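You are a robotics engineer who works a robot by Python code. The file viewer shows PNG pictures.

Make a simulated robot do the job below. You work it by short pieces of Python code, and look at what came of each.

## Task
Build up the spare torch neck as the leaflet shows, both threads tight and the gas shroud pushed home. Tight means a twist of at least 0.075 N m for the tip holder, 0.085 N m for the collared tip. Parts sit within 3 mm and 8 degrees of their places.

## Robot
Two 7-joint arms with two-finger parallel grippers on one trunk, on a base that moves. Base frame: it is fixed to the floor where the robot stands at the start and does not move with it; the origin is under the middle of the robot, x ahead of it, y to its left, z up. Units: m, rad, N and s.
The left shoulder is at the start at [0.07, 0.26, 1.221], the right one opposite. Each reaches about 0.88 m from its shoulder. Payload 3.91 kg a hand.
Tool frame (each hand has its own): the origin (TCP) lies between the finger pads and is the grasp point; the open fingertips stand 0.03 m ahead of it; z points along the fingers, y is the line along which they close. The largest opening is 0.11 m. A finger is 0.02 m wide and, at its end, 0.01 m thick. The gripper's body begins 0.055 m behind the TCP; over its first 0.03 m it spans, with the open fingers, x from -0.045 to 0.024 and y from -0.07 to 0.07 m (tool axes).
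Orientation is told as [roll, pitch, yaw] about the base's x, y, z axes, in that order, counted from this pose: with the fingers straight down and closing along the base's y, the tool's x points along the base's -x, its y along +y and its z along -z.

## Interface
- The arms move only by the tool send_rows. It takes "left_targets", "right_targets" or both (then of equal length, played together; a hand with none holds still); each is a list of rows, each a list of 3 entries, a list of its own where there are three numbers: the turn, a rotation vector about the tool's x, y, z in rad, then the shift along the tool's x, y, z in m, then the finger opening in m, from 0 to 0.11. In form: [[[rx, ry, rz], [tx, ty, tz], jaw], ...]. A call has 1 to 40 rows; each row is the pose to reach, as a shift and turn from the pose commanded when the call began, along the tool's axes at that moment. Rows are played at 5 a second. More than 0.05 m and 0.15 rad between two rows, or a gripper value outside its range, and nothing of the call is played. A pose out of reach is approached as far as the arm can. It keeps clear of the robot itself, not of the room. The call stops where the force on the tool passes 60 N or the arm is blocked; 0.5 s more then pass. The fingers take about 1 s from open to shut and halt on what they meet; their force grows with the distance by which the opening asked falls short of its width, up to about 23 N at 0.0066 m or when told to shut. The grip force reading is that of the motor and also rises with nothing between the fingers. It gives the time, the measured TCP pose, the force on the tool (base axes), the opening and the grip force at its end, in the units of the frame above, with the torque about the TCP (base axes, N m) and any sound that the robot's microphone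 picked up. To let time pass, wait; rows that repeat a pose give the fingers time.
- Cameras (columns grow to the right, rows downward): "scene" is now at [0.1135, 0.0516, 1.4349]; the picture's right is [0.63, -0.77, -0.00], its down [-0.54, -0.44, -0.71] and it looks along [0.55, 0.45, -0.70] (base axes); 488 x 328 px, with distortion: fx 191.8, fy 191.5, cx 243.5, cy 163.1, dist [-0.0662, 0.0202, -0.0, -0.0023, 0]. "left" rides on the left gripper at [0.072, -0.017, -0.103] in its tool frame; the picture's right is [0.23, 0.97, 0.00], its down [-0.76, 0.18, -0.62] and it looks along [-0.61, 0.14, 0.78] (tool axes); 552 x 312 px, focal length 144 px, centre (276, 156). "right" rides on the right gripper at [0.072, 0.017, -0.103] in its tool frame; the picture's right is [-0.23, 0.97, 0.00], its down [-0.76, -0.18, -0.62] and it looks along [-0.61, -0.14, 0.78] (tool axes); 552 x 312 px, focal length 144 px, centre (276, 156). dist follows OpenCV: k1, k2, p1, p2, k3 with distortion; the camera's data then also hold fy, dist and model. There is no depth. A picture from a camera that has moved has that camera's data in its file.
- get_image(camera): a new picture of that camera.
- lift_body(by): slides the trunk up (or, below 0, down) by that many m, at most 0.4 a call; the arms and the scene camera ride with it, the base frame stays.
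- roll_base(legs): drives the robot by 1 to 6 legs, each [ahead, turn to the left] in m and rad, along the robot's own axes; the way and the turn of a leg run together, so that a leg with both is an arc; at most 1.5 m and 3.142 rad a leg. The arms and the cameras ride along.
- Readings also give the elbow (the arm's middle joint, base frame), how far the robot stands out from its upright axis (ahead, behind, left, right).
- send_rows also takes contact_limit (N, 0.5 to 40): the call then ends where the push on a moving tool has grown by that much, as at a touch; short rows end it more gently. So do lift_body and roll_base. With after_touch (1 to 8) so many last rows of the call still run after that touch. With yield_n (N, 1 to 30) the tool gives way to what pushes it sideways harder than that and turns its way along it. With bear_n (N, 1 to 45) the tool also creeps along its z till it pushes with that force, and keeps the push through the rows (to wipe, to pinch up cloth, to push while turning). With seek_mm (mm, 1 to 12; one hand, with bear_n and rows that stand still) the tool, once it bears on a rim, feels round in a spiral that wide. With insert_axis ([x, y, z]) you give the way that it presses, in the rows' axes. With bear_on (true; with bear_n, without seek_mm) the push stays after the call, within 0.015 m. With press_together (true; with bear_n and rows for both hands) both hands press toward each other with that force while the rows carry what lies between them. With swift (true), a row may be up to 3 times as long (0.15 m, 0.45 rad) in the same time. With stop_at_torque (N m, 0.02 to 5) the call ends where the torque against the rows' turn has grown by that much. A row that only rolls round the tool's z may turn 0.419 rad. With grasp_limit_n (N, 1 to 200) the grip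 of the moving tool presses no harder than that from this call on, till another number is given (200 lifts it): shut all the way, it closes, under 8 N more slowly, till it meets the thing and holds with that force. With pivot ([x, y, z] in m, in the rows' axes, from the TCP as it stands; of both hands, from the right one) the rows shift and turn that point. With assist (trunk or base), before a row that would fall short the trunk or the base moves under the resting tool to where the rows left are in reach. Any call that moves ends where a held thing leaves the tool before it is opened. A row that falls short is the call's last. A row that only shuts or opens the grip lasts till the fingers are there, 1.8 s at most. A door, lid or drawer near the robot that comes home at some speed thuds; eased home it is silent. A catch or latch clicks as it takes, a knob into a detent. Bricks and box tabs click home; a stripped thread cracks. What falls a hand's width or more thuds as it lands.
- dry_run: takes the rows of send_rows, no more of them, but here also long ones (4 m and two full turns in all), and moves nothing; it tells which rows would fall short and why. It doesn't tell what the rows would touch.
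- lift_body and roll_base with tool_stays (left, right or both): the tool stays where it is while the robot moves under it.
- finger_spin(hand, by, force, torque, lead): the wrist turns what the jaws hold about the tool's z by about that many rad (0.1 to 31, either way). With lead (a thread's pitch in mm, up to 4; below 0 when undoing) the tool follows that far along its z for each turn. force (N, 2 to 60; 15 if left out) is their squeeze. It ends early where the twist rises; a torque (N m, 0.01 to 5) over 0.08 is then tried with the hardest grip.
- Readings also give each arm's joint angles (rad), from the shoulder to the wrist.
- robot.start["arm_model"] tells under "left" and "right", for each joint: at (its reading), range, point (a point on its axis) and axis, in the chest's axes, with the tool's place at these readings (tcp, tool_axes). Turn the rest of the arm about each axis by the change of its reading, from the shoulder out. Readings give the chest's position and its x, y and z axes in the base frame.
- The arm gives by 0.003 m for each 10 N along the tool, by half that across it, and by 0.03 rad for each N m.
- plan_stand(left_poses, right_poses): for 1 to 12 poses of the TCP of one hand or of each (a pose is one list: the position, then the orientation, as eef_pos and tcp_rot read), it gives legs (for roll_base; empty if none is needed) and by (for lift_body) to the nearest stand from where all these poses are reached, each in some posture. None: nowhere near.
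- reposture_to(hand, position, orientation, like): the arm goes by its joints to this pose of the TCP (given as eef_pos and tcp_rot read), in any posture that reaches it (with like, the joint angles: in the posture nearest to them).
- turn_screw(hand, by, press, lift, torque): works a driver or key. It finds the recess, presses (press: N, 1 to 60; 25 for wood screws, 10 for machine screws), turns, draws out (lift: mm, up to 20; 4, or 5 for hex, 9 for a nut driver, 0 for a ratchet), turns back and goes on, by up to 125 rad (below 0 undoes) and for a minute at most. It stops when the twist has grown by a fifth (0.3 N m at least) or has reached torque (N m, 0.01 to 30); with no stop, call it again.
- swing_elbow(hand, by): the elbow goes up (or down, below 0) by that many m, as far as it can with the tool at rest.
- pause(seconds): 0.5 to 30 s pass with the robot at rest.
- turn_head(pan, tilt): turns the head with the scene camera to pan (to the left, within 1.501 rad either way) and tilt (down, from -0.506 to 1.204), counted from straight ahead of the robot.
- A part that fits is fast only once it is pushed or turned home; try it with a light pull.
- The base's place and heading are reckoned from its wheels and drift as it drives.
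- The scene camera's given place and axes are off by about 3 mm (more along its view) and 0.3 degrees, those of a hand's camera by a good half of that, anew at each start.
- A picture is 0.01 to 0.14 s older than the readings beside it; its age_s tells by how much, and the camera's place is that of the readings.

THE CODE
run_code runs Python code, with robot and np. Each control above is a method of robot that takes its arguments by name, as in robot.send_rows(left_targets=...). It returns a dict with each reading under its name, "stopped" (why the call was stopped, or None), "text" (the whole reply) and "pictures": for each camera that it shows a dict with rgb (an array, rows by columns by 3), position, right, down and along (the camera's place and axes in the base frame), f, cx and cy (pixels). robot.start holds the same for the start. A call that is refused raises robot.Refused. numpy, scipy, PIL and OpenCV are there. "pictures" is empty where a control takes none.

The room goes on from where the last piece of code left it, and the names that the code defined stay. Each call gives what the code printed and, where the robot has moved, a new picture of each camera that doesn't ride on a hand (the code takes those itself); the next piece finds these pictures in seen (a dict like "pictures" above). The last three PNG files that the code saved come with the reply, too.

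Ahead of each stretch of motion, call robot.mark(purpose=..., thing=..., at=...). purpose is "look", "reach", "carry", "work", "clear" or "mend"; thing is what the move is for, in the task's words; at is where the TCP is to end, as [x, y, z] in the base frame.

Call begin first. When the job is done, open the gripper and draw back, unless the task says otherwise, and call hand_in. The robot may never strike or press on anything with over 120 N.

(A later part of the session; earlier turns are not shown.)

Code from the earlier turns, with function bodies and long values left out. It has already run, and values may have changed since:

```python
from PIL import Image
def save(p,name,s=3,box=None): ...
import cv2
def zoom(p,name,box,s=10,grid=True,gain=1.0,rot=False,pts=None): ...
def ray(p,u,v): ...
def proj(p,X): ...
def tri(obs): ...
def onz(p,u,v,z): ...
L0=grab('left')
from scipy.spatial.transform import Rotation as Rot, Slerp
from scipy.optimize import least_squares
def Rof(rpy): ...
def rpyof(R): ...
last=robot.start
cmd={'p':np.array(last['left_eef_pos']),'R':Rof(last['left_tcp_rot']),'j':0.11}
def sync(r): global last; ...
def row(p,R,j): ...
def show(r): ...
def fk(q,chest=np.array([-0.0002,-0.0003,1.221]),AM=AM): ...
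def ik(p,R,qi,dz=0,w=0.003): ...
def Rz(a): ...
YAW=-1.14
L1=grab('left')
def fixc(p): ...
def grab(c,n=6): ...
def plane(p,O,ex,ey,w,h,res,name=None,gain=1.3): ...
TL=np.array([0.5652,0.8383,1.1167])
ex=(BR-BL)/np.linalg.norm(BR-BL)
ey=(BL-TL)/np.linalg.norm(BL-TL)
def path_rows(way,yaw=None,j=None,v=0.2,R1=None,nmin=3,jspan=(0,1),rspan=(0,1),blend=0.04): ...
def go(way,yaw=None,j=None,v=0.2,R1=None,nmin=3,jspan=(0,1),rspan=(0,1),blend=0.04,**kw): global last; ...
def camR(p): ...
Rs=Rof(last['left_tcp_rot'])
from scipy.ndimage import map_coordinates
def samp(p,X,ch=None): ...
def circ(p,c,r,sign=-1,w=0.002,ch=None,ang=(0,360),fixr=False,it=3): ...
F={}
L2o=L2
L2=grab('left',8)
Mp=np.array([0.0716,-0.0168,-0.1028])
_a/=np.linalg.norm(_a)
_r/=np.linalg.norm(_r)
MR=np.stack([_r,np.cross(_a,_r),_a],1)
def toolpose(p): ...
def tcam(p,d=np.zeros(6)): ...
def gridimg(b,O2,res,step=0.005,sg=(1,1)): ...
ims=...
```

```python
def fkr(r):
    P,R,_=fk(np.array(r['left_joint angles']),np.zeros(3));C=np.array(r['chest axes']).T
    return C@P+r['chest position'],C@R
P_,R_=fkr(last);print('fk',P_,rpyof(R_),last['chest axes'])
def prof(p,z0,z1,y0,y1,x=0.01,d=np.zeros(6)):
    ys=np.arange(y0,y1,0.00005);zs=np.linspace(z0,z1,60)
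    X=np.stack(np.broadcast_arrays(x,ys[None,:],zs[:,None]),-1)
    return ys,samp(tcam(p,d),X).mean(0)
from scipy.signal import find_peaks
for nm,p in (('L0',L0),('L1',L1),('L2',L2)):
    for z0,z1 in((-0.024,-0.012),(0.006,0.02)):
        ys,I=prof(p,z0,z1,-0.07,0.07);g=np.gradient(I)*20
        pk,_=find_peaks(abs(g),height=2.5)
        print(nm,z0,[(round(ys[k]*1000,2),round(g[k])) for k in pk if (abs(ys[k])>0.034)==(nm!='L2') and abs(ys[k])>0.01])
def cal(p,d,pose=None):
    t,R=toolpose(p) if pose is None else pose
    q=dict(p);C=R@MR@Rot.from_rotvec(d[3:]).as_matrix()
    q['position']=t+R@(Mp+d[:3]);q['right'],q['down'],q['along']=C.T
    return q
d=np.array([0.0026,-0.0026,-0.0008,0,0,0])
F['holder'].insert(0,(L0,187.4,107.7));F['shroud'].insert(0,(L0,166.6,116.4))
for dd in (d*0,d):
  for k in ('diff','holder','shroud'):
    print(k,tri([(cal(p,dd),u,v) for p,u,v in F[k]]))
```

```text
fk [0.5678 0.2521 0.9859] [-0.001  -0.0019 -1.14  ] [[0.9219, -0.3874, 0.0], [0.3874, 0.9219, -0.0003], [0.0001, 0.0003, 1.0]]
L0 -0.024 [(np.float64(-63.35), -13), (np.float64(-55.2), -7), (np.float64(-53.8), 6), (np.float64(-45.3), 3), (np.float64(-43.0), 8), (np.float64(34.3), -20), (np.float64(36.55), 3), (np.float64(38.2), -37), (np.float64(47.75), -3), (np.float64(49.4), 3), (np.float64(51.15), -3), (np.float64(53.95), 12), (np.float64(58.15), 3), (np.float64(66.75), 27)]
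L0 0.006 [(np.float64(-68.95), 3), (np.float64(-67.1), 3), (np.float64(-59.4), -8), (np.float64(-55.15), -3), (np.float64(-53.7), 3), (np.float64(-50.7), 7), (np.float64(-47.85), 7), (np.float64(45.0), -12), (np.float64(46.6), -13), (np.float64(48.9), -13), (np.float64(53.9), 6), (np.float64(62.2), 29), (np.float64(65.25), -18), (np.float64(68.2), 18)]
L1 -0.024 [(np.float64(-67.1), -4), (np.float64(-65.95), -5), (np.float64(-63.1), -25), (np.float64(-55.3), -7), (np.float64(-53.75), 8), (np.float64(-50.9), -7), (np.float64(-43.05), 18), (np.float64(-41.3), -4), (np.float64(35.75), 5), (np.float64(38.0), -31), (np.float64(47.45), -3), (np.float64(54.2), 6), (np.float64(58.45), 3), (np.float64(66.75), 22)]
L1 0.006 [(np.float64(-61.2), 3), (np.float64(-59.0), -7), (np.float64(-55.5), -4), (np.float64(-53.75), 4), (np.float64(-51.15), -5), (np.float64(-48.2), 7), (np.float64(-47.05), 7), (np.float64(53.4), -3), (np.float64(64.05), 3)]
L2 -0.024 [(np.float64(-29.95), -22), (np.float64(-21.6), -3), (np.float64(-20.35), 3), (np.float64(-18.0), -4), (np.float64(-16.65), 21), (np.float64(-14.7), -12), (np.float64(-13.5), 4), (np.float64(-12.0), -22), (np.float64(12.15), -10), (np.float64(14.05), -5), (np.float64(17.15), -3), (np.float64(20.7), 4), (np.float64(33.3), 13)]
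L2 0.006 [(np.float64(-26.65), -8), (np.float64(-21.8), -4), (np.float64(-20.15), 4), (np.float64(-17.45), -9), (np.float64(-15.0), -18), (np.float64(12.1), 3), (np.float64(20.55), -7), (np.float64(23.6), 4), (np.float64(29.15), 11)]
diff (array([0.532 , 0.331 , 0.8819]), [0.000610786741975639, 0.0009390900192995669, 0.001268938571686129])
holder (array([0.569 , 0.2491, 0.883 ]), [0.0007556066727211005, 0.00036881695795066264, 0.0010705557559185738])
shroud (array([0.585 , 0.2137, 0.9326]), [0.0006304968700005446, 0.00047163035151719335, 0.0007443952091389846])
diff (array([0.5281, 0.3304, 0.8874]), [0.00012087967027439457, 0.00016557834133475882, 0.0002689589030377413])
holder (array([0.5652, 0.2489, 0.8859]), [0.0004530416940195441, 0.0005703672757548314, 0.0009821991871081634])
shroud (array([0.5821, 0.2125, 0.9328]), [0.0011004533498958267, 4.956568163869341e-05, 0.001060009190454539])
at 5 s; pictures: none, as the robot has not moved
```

```python
D=np.array([0.0025,-0.0026,-0.0008,0,0,0])
def look(n=8):
    p=grab('left',n);q=cal(p,D,(cmd['p'].copy(),cmd['R'].copy()));q['raw']=p;q['cmd']=(cmd['p'].copy(),cmd['R'].copy());q['read']=last
    t,R=toolpose(p);P_,R_=fkr(last)
    print('cam-cmd',(t-cmd['p'])*1000,'read-cmd',(np.array(last['left_eef_pos'])-cmd['p'])*1000,'fk-cmd',(P_-cmd['p'])*1000,'rpy',rpyof(R),rpyof(R_))
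    return q
C2=cal(L2,D,(cmd['p'].copy(),cmd['R'].copy()))
h=onz(C2,273.52,110.9,0.886);print(h)
robot.mark(purpose='reach',thing='tip holder',at=[h[0],h[1],0.925])
r=go([[h[0],h[1],0.925]],j=0.028,v=0.12)
C3=look()
c,rr,sd,uv=circ(C3,h,0.0062,w=0.003,ch=[1,0,-.5]);print(c,rr,sd,uv)
c2,rr,sd,uv2=circ(C2,h,0.0062,w=0.003,ch=[1,0,-.5]);print(c2,rr,sd,uv2)
print(tri([(C2,*uv2),(C3,*uv)]))
zoom(C3,'a.png',(220,60,340,190),9,gain=1.8)
S=grab('scene');zoom(S,'b.png',(175,130,250,200),14,gain=1.8)
```

```text
[0.5657 0.2457 0.886 ]
stopped None
time_s 6.5
left_eef_pos [0.5672, 0.2464, 0.9246]
left_tcp_rot [0.002, 0.0, -1.14]
left_force [-0.5, 0.2, 0.4]
left_moment [-0.03, 0.03, -0.01]
left_opening 0.0268
left_finger_force 0.1
left_joint angles [-0.894, 2.286, 0.291, 2.03, -0.749, 0.098, 1.761]
chest position [-0.0001, -0.0006, 1.222]
robot x, y, heading [-0.0007, 0.0006, -0.397]
>> left joints allow a turn about the tool's z of: [4.712, -1.222]
cam-cmd [-0.5166  2.4228 -2.0611] read-cmd [ 1.5217  0.6813 -0.4   ] fk-cmd [-1.1327  0.4563 -0.04  ] rpy [ 0.0001  0.0009 -1.1378] [-0.0004  0.0015 -1.1396]
[0.5652 0.2469 0.886 ] 0.006302196767934114 0.0002272875187428069 [277.7667 128.1775]
[0.5657 0.2457 0.886 ] 0.006680565355771313 0.00013462467054634573 [273.5016 110.8956]
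(array([0.5676, 0.2435, 0.8783]), [0.0002971631935607451, 0.0002971631935607878])
at 7 s; pictures: scene, a.png, b.png
```

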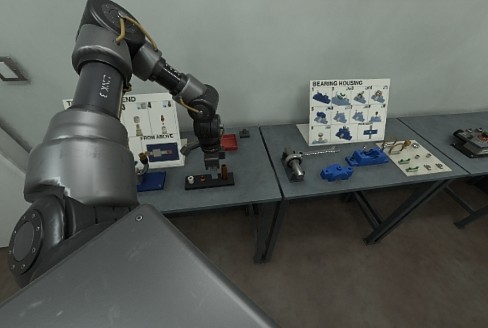

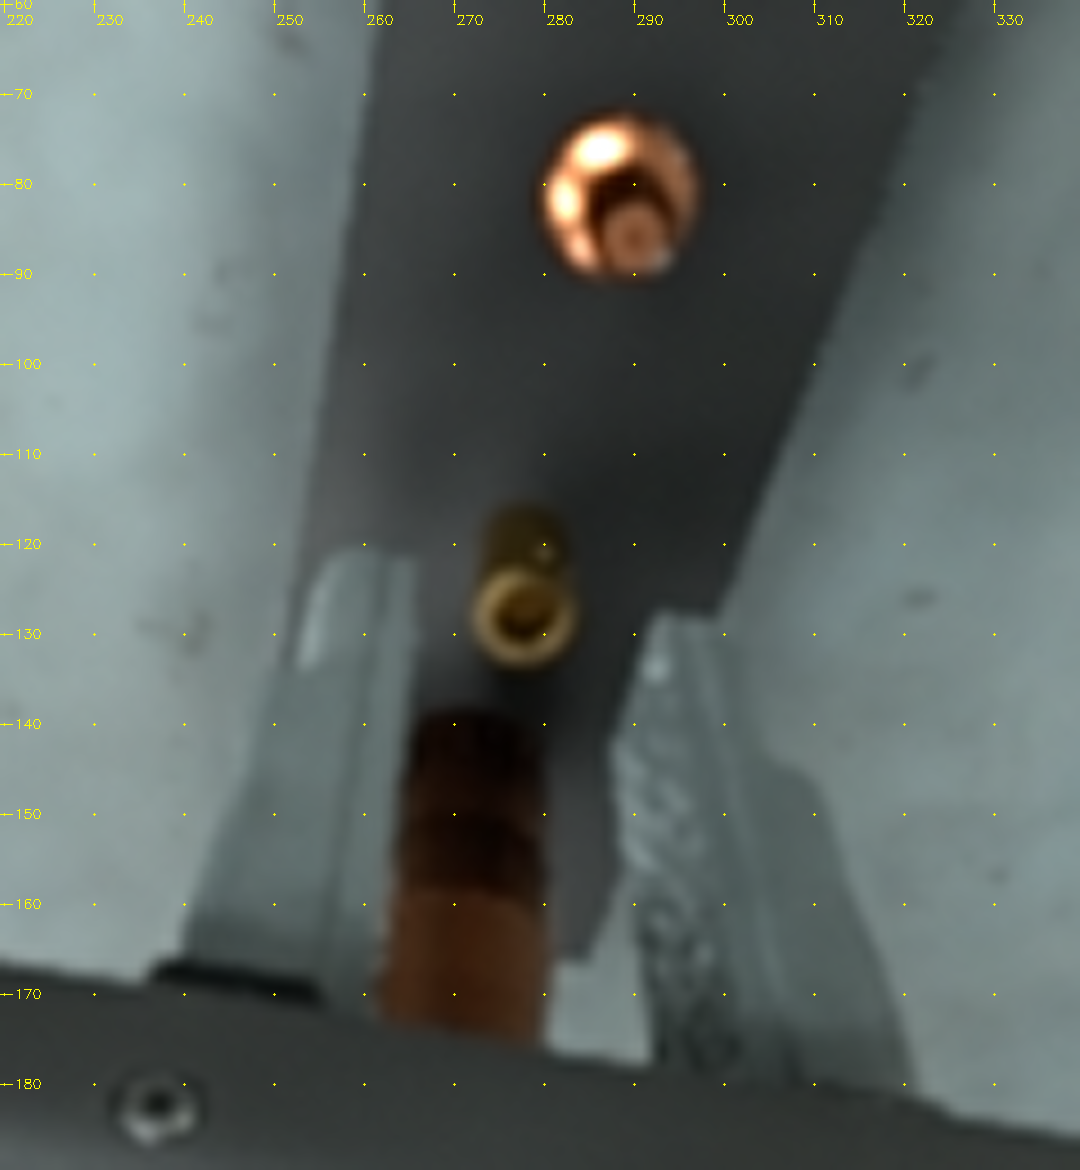

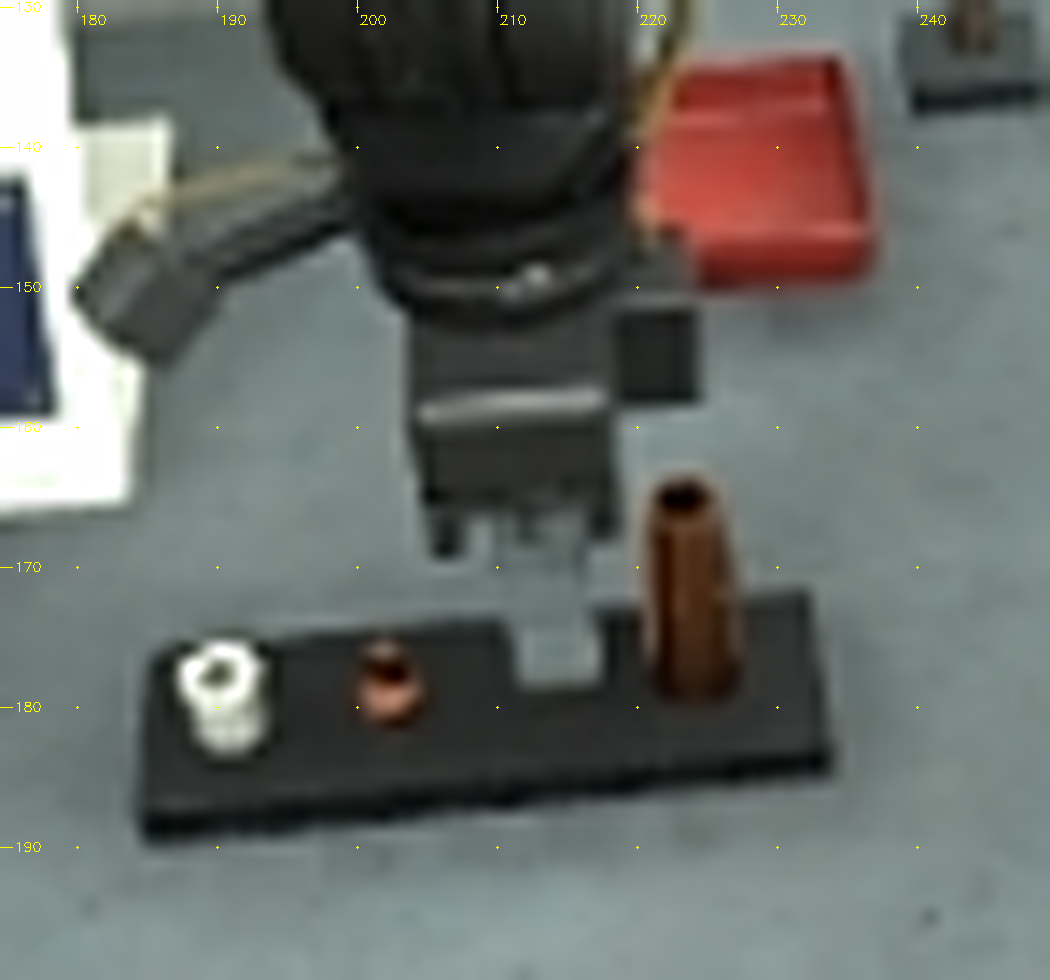

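```python
from scipy.ndimage import gaussian_filter
off=np.array([-0.0001,0.0015,-0.0004])  # readings minus commanded
C0=cal(L0,D,(np.array([0.4206,0.4954,1.2202])-off,Rof([0,0,0])))
C1=cal(L1,D,(np.array([0.5799,0.2935,1.2211]),Rof([0,0,-0.399])))
ims=[]
for p in (C0,C1,C2,C3):
    ims.append(gridimg(plane(p,[0.42,0.45,0.863],[1,0,0],[0,-1,0],0.52,0.42,0.00075,gain=1.8),(0.42,0.45),0.00075,0.05,(1,-1)))
Image.fromarray(np.vstack([np.hstack(ims[:2]),np.hstack(ims[2:])])).save('a.png')
zoom(C3,'b.png',(0,0,552,312),2.5,grid=True,gain=1.5)
```

```text
at 7 s; pictures: a.png, b.png
```

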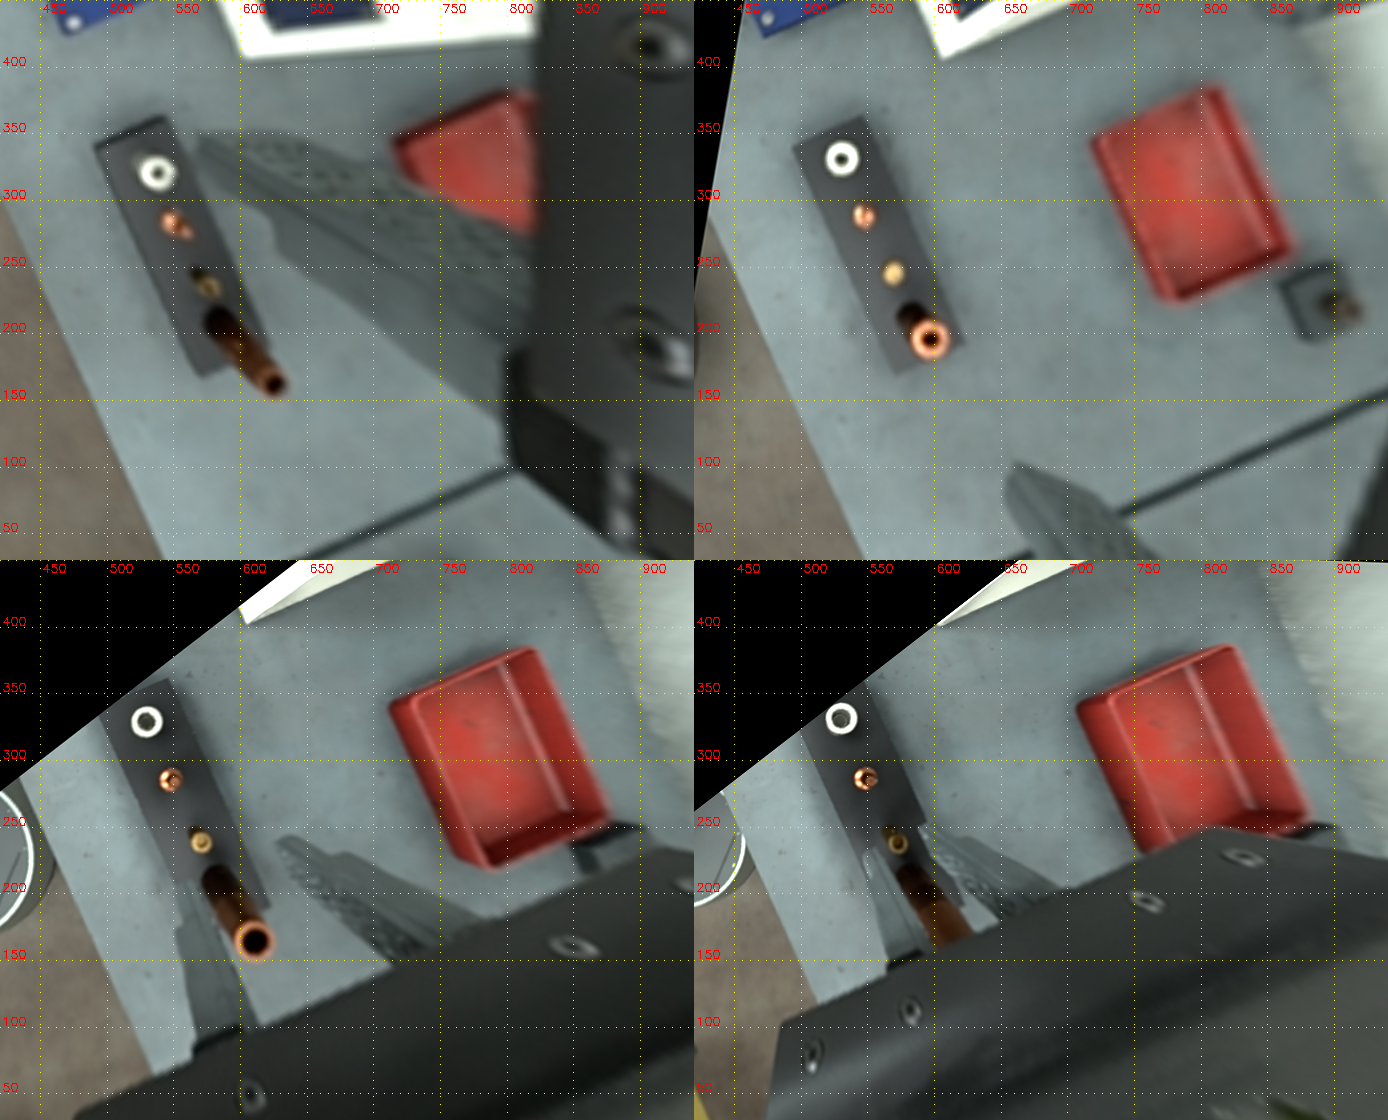

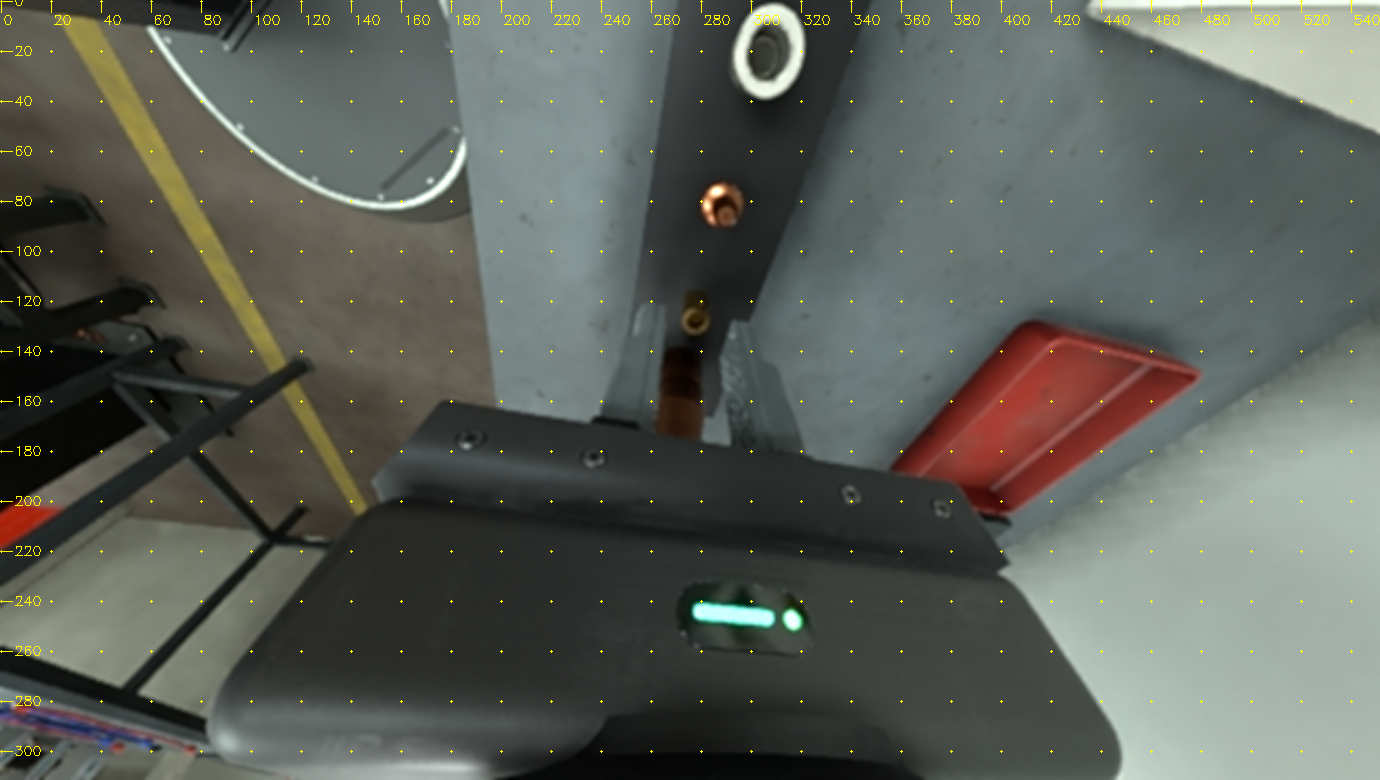

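```python
def edgepts(p,A,B,w=0.004,n=12,ch=None,sign=1):
    A=np.array(A,float);B=np.array(B,float);t=(B-A)/np.linalg.norm(B-A);nn=np.array([-t[1],t[0],0]);out=[]
    L=np.linalg.norm(B-A)
    for k in range(n):
        ss=(k+np.linspace(0,1,9))/n*L;rr=np.linspace(-w,w,101)
        I=samp(p,A+ss[:,None,None]*t+rr[None,:,None]*nn,ch).mean(0)
        g=sign*np.gradient(I);ww=np.clip(g-.5*g.max(),0,None);e=(ww*rr).sum()/ww.sum()
        out.append(A+ss.mean()*t+e*nn)
    return proj(p,np.array(out)),np.array([(o-A)@nn for o in out])
V={'0':C0,'1':C1,'2':C2,'3':C3}
LO=[]
def addline(nm,vs,A,B,sign,ch=None,w=0.006):
    for v in vs:
        uv,e=edgepts(V[v],A,B,w,ch=ch,sign=sign);print(nm,v,(e*1000).round(1));LO.append((nm,v,uv,sign));LI[nm]=(np.array(A,float),np.array(B,float))
LI={}
addline('tf','123',[0.500,0.318,.863],[0.532,0.248,.863],-1)
addline('tb','0123',[0.562,0.318,.863],[0.584,0.269,.863],1)
addline('edge','0123',[0.464,0.202,.851],[0.516,0.08,.851],1,ch=[0,0,1],w=0.01)
addline('redfar','123',[0.815,0.37,.875],[0.858,0.275,.875],1,ch=[0,.5,.5],w=0.012)
addline('rednear','123',[0.725,0.33,.852],[0.765,0.242,.852],-1,ch=[0,.5,.5],w=0.012)
PO=[]
PI={'diff':[0.528,0.329,0.884],'holder':[0.5655,0.2465,0.884],'shroud':[0.582,0.211,0.933]}
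for nm,vs,r0 in (('diff','0123',0.0105),('holder','123',0.0064),('shroud','12',0.0108)):
    for v in vs:
        c,rr,sd,uv=circ(V[v],PI[nm],r0,w=0.003,ch=[1,0,0]);print(nm,v,c,round(rr,4),round(sd,5));PO.append((nm,v,uv,0.1))
PO.append(('holder','0',np.array([187.4,107.7]),0.3));PO.append(('shroud','0',np.array([166.6,116.4]),0.3))
PI['tip']=[0.547,0.288,0.885]
PO+=[('tip','0',np.array([200.2,105.8]),0.4),('tip','2',np.array([281.7,76.9]),0.25),('tip','3',np.array([290.2,85.9]),0.2)]
def BA(V,PO,PI,LO,LI,sig,sr=0.0012):
    vk=list(V);pk=list(PI);lk=list(LI)
    def unpack(x):
        i=0;W={}
        for k in vk:
            q=dict(V[k]);C=Rot.from_rotvec(x[i+3:i+6]).as_matrix()@camR(q)@Rot.from_rotvec(x[-4:-1]).as_matrix()
            q['position']=q['position']+x[i:i+3];q['right'],q['down'],q['along']=C.T;W[k]=q;i+=6
        Pt={}
        for k in pk: Pt[k]=np.array(PI[k])+x[i:i+3];i+=3
        Ln={}
        for k in lk:
            A,B=LI[k];t=(B-A)/np.linalg.norm(B-A);nn=np.array([-t[1],t[0],0]);z=np.array([0,0,x[i+2]])
            Ln[k]=(A+nn*x[i]+z,B+nn*x[i+1]+z);i+=3
        return W,Pt,Ln
    def f(x):
        W,Pt,Ln=unpack(x);o=[]
        for nm,v,uv,s in PO: o+=list((proj(W[v],Pt[nm])[0]-uv)/s)
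        for nm,v,uv,sg in LO:
            a,b=proj(W[v],np.array(Ln[nm]));t=(b-a)/np.linalg.norm(b-a)
            o+=list(((uv-a)@np.array([-t[1],t[0]])+sg*x[-1]*100)/0.25)
        for i,k in enumerate(vk): o+=list(x[6*i:6*i+3]/sig[k])+list(x[6*i+3:6*i+6]/sr)
        o+=list(x[-4:-1]/0.003)+[x[-1]/0.002]
        return np.array(o)
    s=least_squares(f,np.zeros(6*len(vk)+3*len(pk)+3*len(lk)+4),x_scale=0.001,loss='soft_l1',diff_step=None)
    print('cost',s.cost,len(s.fun),'mount rot, bias',s.x[-4:])
    for i,k in enumerate(vk): print(k,(s.x[6*i:6*i+6]*1000).round(2))
    cov=np.linalg.inv(s.jac.T@s.jac);sd=np.sqrt(np.diag(cov))
    W,Pt,Ln=unpack(s.x)
    for i,k in enumerate(pk): print(k,Pt[k],(sd[6*len(vk)+3*i:][:3]*1000).round(2))
    for k in lk: print(k,*Ln[k])
    return W,Pt,Ln,s
W,Pt,Ln,s=BA(V,PO,PI,LO,LI,{'0':0.0015,'1':0.0006,'2':0.0006,'3':0.0006})
```

```text
tf 1 [2.1 2.1 1.9 1.7 1.8 1.9 1.5 1.6 1.8 1.6 1.3 1.4]
tf 2 [ 0.4  0.3  0.3  0.4  0.3  0.3  0.3  0.2  0.6  0.1  0.  -0. ]
tf 3 [0.5 0.5 0.5 0.5 0.5 0.5 0.5 0.4 0.4 0.4 0.4 0.4]
tb 0 [4.  3.7 3.4 3.7 4.  3.8 3.8 3.8 3.8 3.8 4.  4.2]
tb 1 [5.1 5.  5.1 5.1 5.3 5.1 5.  5.2 5.1 4.8 4.8 4.9]
tb 2 [4.2 4.  4.  4.1 4.1 4.3 4.2 3.8 3.9 3.8 4.  4.1]
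tb 3 [4.  4.  4.2 4.6 4.1 3.9 4.  3.8 3.9 3.8 3.7 3.7]
edge 0 [2.  1.9 2.2 2.4 2.8 3.1 3.1 3.2 3.3 3.5 3.8 4. ]
edge 1 [3.6 3.9 4.1 4.3 4.8 5.  5.2 5.4 5.3 5.8 6.2 6.3]
edge 2 [3.4 3.5 4.  4.  4.7 4.6 4.7 5.4 5.4 5.5 6.4 6.6]
edge 3 [ 4.   4.3  4.4  4.8  5.   5.2  5.5  5.5  5.7  6.1  3.6 -1.2]
redfar 1 [-4.2 -4.5 -4.8 -5.1 -4.8 -4.6 -4.6 -4.2 -3.9 -3.6 -3.7 -3.7]
redfar 2 [-5.4 -5.9 -5.6 -5.6 -5.4 -5.8 -6.2 -6.  -6.  -5.7 -5.6 -6.3]
redfar 3 [-8.4 -8.4 -8.5 -8.5 -8.5 -8.4 -8.5 -8.5 -8.9 -8.5 -8.4 -8.8]
rednear 1 [1.4 1.5 1.1 1.1 1.3 0.9 1.2 1.  0.8 1.4 1.  0.8]
rednear 2 [-0.9 -0.9 -1.1 -1.1 -1.1 -1.1 -1.1 -1.1 -1.  -0.9 -1.1 -1.3]
rednear 3 [-2.7 -2.7 -2.8 -2.7 -2.7 -2.6 -2.7 -2.7 -2.6 -2.7 -2.6 -2.8]
diff 0 [0.5292 0.3274 0.884 ] 0.0117 0.00035
diff 1 [0.5295 0.33   0.884 ] 0.0112 0.00019
diff 2 [0.5288 0.3272 0.884 ] 0.0104 0.00015
diff 3 [0.5286 0.3281 0.884 ] 0.0102 9e-05
holder 1 [0.5665 0.2477 0.884 ] 0.0066 0.00028
holder 2 [0.5661 0.2451 0.884 ] 0.0067 0.00014
holder 3 [0.5658 0.246  0.884 ] 0.0063 0.00023
shroud 1 [0.5829 0.2123 0.933 ] 0.0115 0.00022
shroud 2 [0.5827 0.2092 0.933 ] 0.0107 0.00025
cost 39.821262538536104 260 mount rot, bias [ 0.0008 -0.0016 -0.0016 -0.0011]
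0 [-0.18  0.87 -0.54  0.24  0.19  0.38]
1 [-0.29 -0.66  0.   -0.58  0.05  0.06]
2 [ 0.24  0.89 -0.17 -0.37  0.85 -0.93]
3 [ 0.07 -0.18  0.27  0.36 -0.72  0.37]
diff [0.5284 0.3278 0.8848] [0.64 0.7  1.39]
holder [0.5656 0.246  0.8846] [0.74 0.86 1.46]
shroud [0.5819 0.2108 0.9342] [0.76 0.92 1.19]
tip [0.5459 0.2882 0.8931] [0.88 0.8  3.29]
tf [0.5001 0.318  0.8618] [0.5318 0.2479 0.8618]
tb [0.5657 0.3197 0.863 ] [0.5874 0.2705 0.863 ]
edge [0.4655 0.2026 0.8468] [0.52   0.0817 0.8468]
redfar [0.8117 0.3685 0.8723] [0.8546 0.2735 0.8723]
rednear [0.7255 0.3302 0.8486] [0.7654 0.2422 0.8486]
at 7 s; pictures: none, as the robot has not moved
```

```python
def send(rows,p,R,j,**kw):
    global last
    r=robot.send_rows(left_targets=rows,**kw);last=r;cmd['j']=j
    if r['stopped']: sync(r)
    else: cmd['p']=np.array(p,float);cmd['R']=R
    show(r);return r
g=[0.5656,0.2462,0.901]
robot.mark(purpose='reach',thing='tip holder',at=g)
rows,p,R,j=path_rows([g],j=0.022,v=0.06)
rows+=[row(p,R,0.0)]
r=send(rows,p,R,0.0)
C4=look()
zoom(C4,'a.png',(240,70,330,180),11,gain=2)
```

```text
stopped None
time_s 8.6
left_eef_pos [0.5652, 0.2461, 0.9014]
left_tcp_rot [0.001, -0.001, -1.142]
left_force [-0.6, 0.9, -0.4]
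left_moment [0.03, -0.03, 0.03]
left_opening 0.011
left_finger_force 22.9
left_joint angles [-0.967, 2.288, 0.3, 2.007, -0.712, 0.059, 1.752]
chest position [-0.0002, -0.0006, 1.222]
robot x, y, heading [-0.0007, 0.0006, -0.397]
>> left joints allow a turn about the tool's z of: [4.712, -1.222]
cam-cmd [0.2073 1.3678 0.1002] read-cmd [-0.4 -0.1  0.4] fk-cmd [-1.1577 -0.2997  0.8615] rpy [ 0.0006  0.0029 -1.1398] [ 0.0004  0.0002 -1.1414]
at 9 s; pictures: scene, a.png
```

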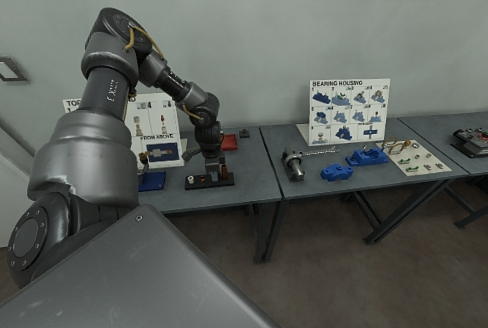

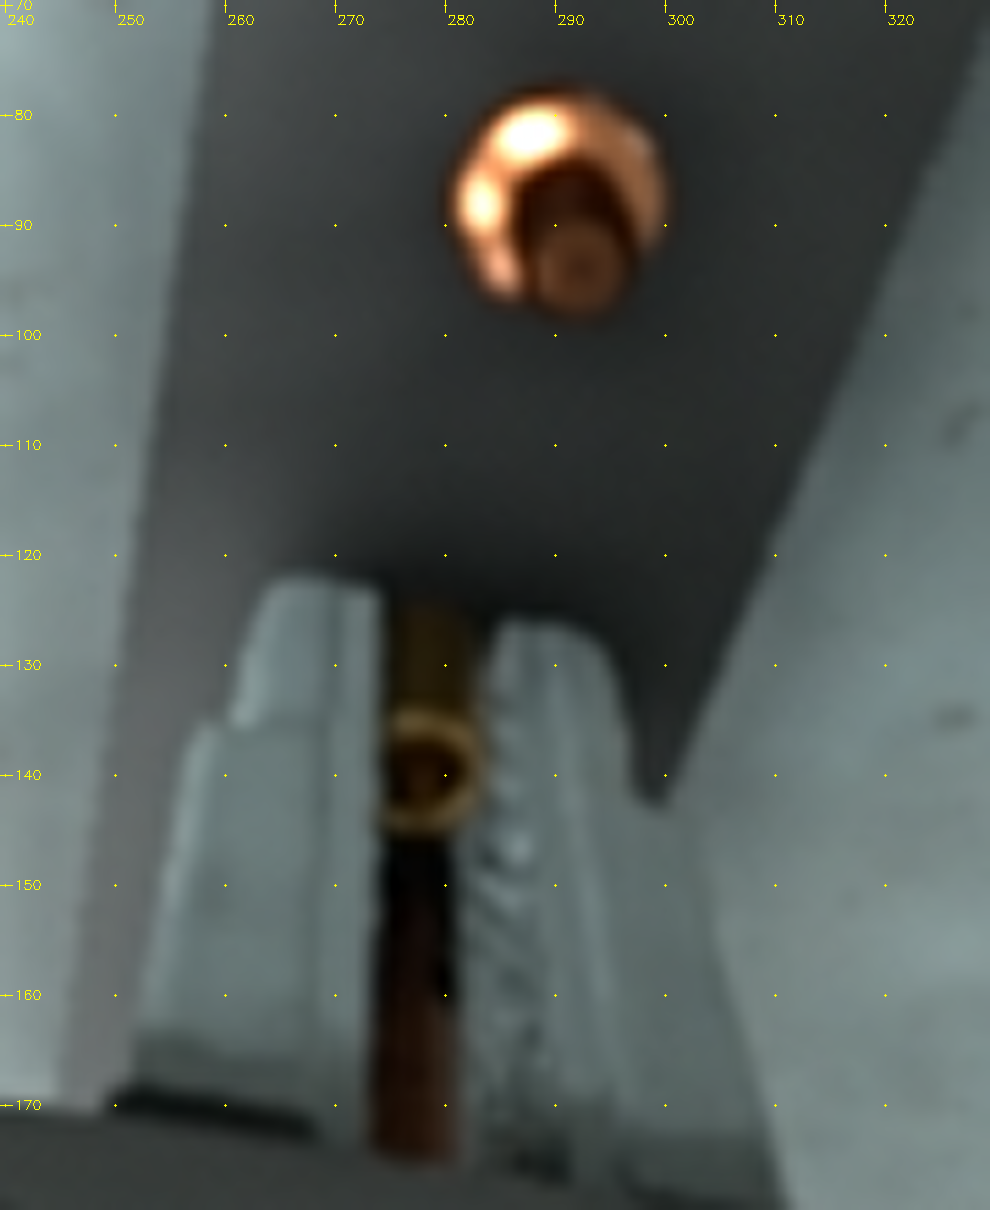

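```python
print(proj(C4,[0.5656,0.2462,0.8846]))
N=tri([(W['0'],262.1,117.4),(W['1'],380.6,9.7)]);print(N);N=N[0]
xt=cmd['R'][:,0].copy();yt=cmd['R'][:,1].copy()
pre=np.array([N[0],N[1],1.068])-xt*0.065
robot.mark(purpose='carry',thing='tip holder',at=pre.tolist())
r=go([[g[0],g[1],1.02],pre],v=0.18,blend=0.08)
C5=look()
zoom(C5,'a.png',(230,0,360,160),7,gain=1.8)
zoom(C5,'b.png',(0,0,552,312),2.5,grid=False,gain=1.3)
S5=grab('scene');zoom(S5,'c.png',(115,105,190,180),14,gain=1.5)
```

```text
[[277.7203 140.2208]]
(array([0.4937, 0.4759, 0.997 ]), [5.721596204311811e-05, 5.721596204305972e-05])
stopped None
time_s 11.5
left_eef_pos [0.5217, 0.4163, 1.0674]
left_tcp_rot [0.001, -0.001, -1.142]
left_force [0.3, 1.1, -0.8]
left_moment [0.0, 0.05, 0.02]
left_opening 0.011
left_finger_force 22.6
left_joint angles [0.072, 2.098, -0.284, 2.026, -1.154, 0.382, 1.269]
chest position [-0.0001, -0.0006, 1.222]
robot x, y, heading [-0.0007, 0.0006, -0.397]
>> left joints allow a turn about the tool's z of: [4.363, -1.745]
cam-cmd [-1.5189  0.8936 -0.8766] read-cmd [ 0.8221 -0.5732 -0.6   ] fk-cmd [-0.9639 -1.0306  1.1376] rpy [ 0.0004  0.0026 -1.1389] [ 0.002   0.0009 -1.141 ]
at 12 s; pictures: scene, a.png, b.png, c.png
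```

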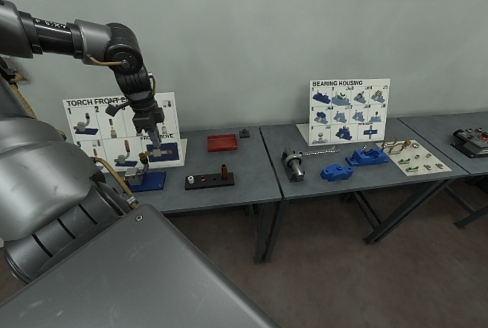

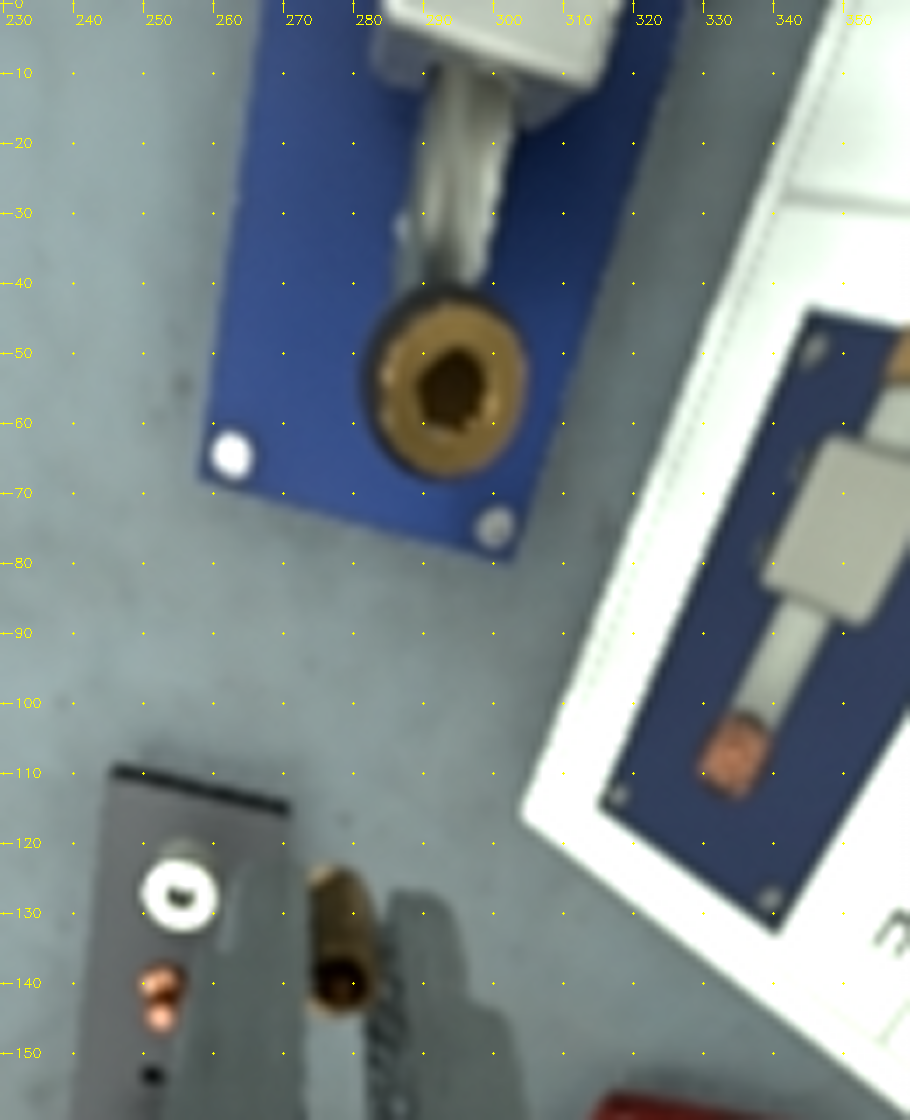

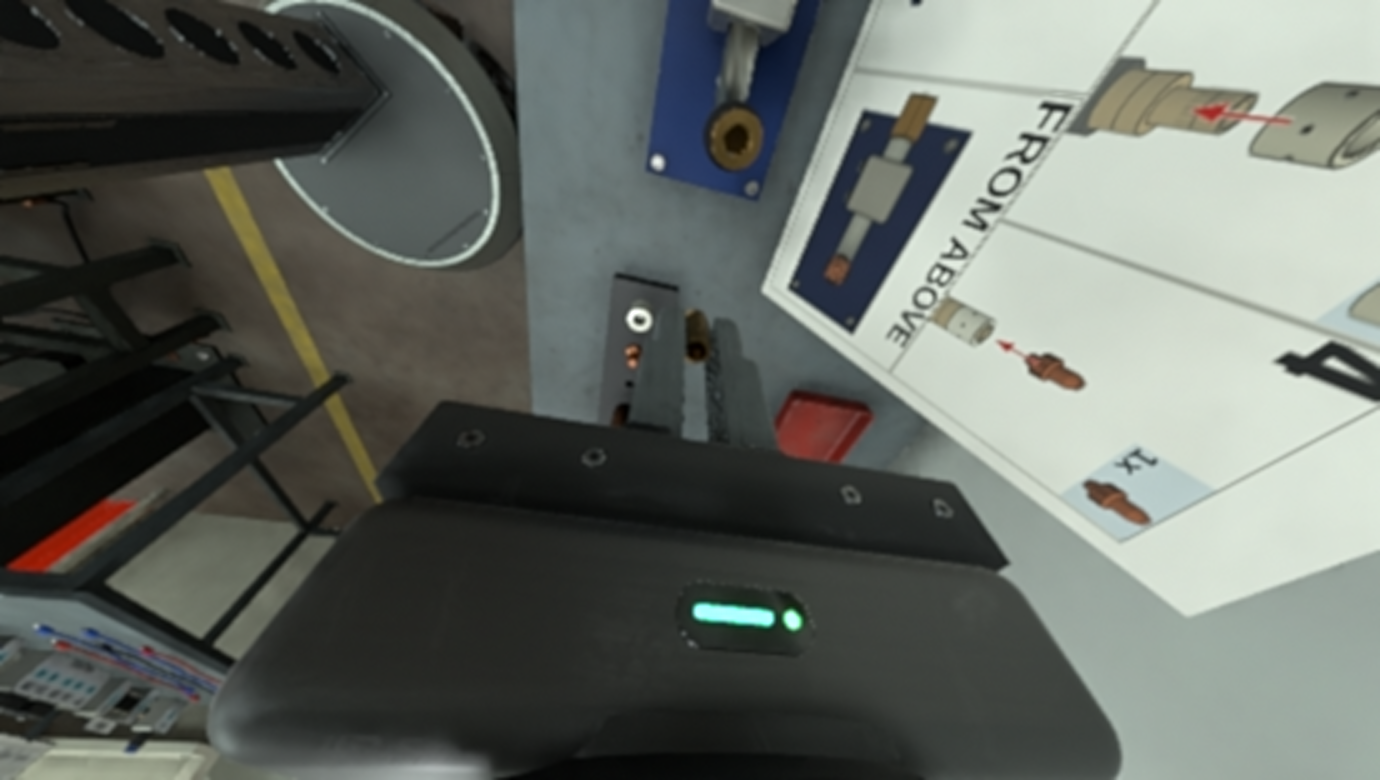

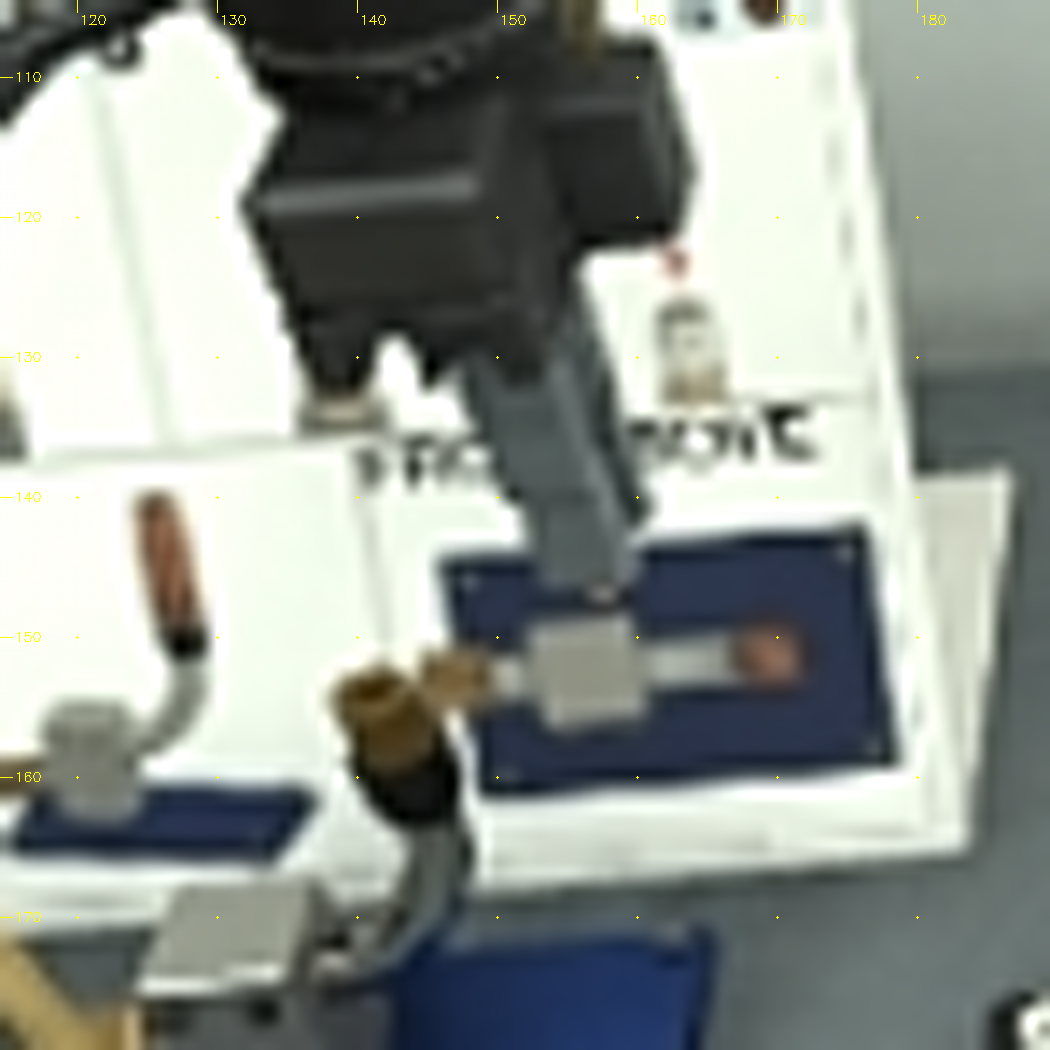

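```python
co,ro,sd,uvo=circ(C5,N,0.01,w=0.002,ch=[1,0,0]);print(co,ro,sd,uvo)
ci,ri,sd,uvi=circ(C5,co,0.0046,sign=1,w=0.002,ch=[1,0,0]);print(ci,ri,sd,uvi)
plane(C5,TL+ex*0.22+ey*0.02,ex,ey,0.21,0.16,0.00016,'c.png')
n5=(co+ci)/2
t=[n5[0],n5[1],1.056]
robot.mark(purpose='carry',thing='tip holder',at=t)
r=go([t],v=0.12)
C6=look()
zoom(C6,'a.png',(250,90,320,160),15,gain=1.8)
S6=grab('scene');zoom(S6,'b.png',(115,115,175,175),16,gain=1.5)
```

```text
[0.4943 0.4782 0.997 ] 0.010268472441939184 0.0002291558590246752 [294.2888  55.7368]
[0.4939 0.4784 0.997 ] 0.004741127986528535 0.00019325972584808301 [294.0862  55.2585]
stopped None
time_s 13.0
left_eef_pos [0.4952, 0.4784, 1.0554]
left_tcp_rot [0.001, -0.001, -1.142]
left_force [-0.2, -1.1, 1.0]
left_moment [-0.06, 0.04, 0.01]
left_opening 0.011
left_finger_force 23.4
left_joint angles [0.291, 2.105, -0.592, 1.974, -1.133, 0.368, 1.079]
chest position [-0.0001, -0.0005, 1.222]
robot x, y, heading [-0.0007, 0.0006, -0.397]
>> left joints allow a turn about the tool's z of: [4.189, -1.92]
cam-cmd [-1.0632  0.8291  0.2403] read-cmd [ 1.072   0.0877 -0.6   ] fk-cmd [-0.3034 -0.4085  0.7979] rpy [ 0.0006  0.001  -1.1385] [ 0.0014  0.0012 -1.1406]
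at 13 s; pictures: scene, c.png, a.png, b.png
```

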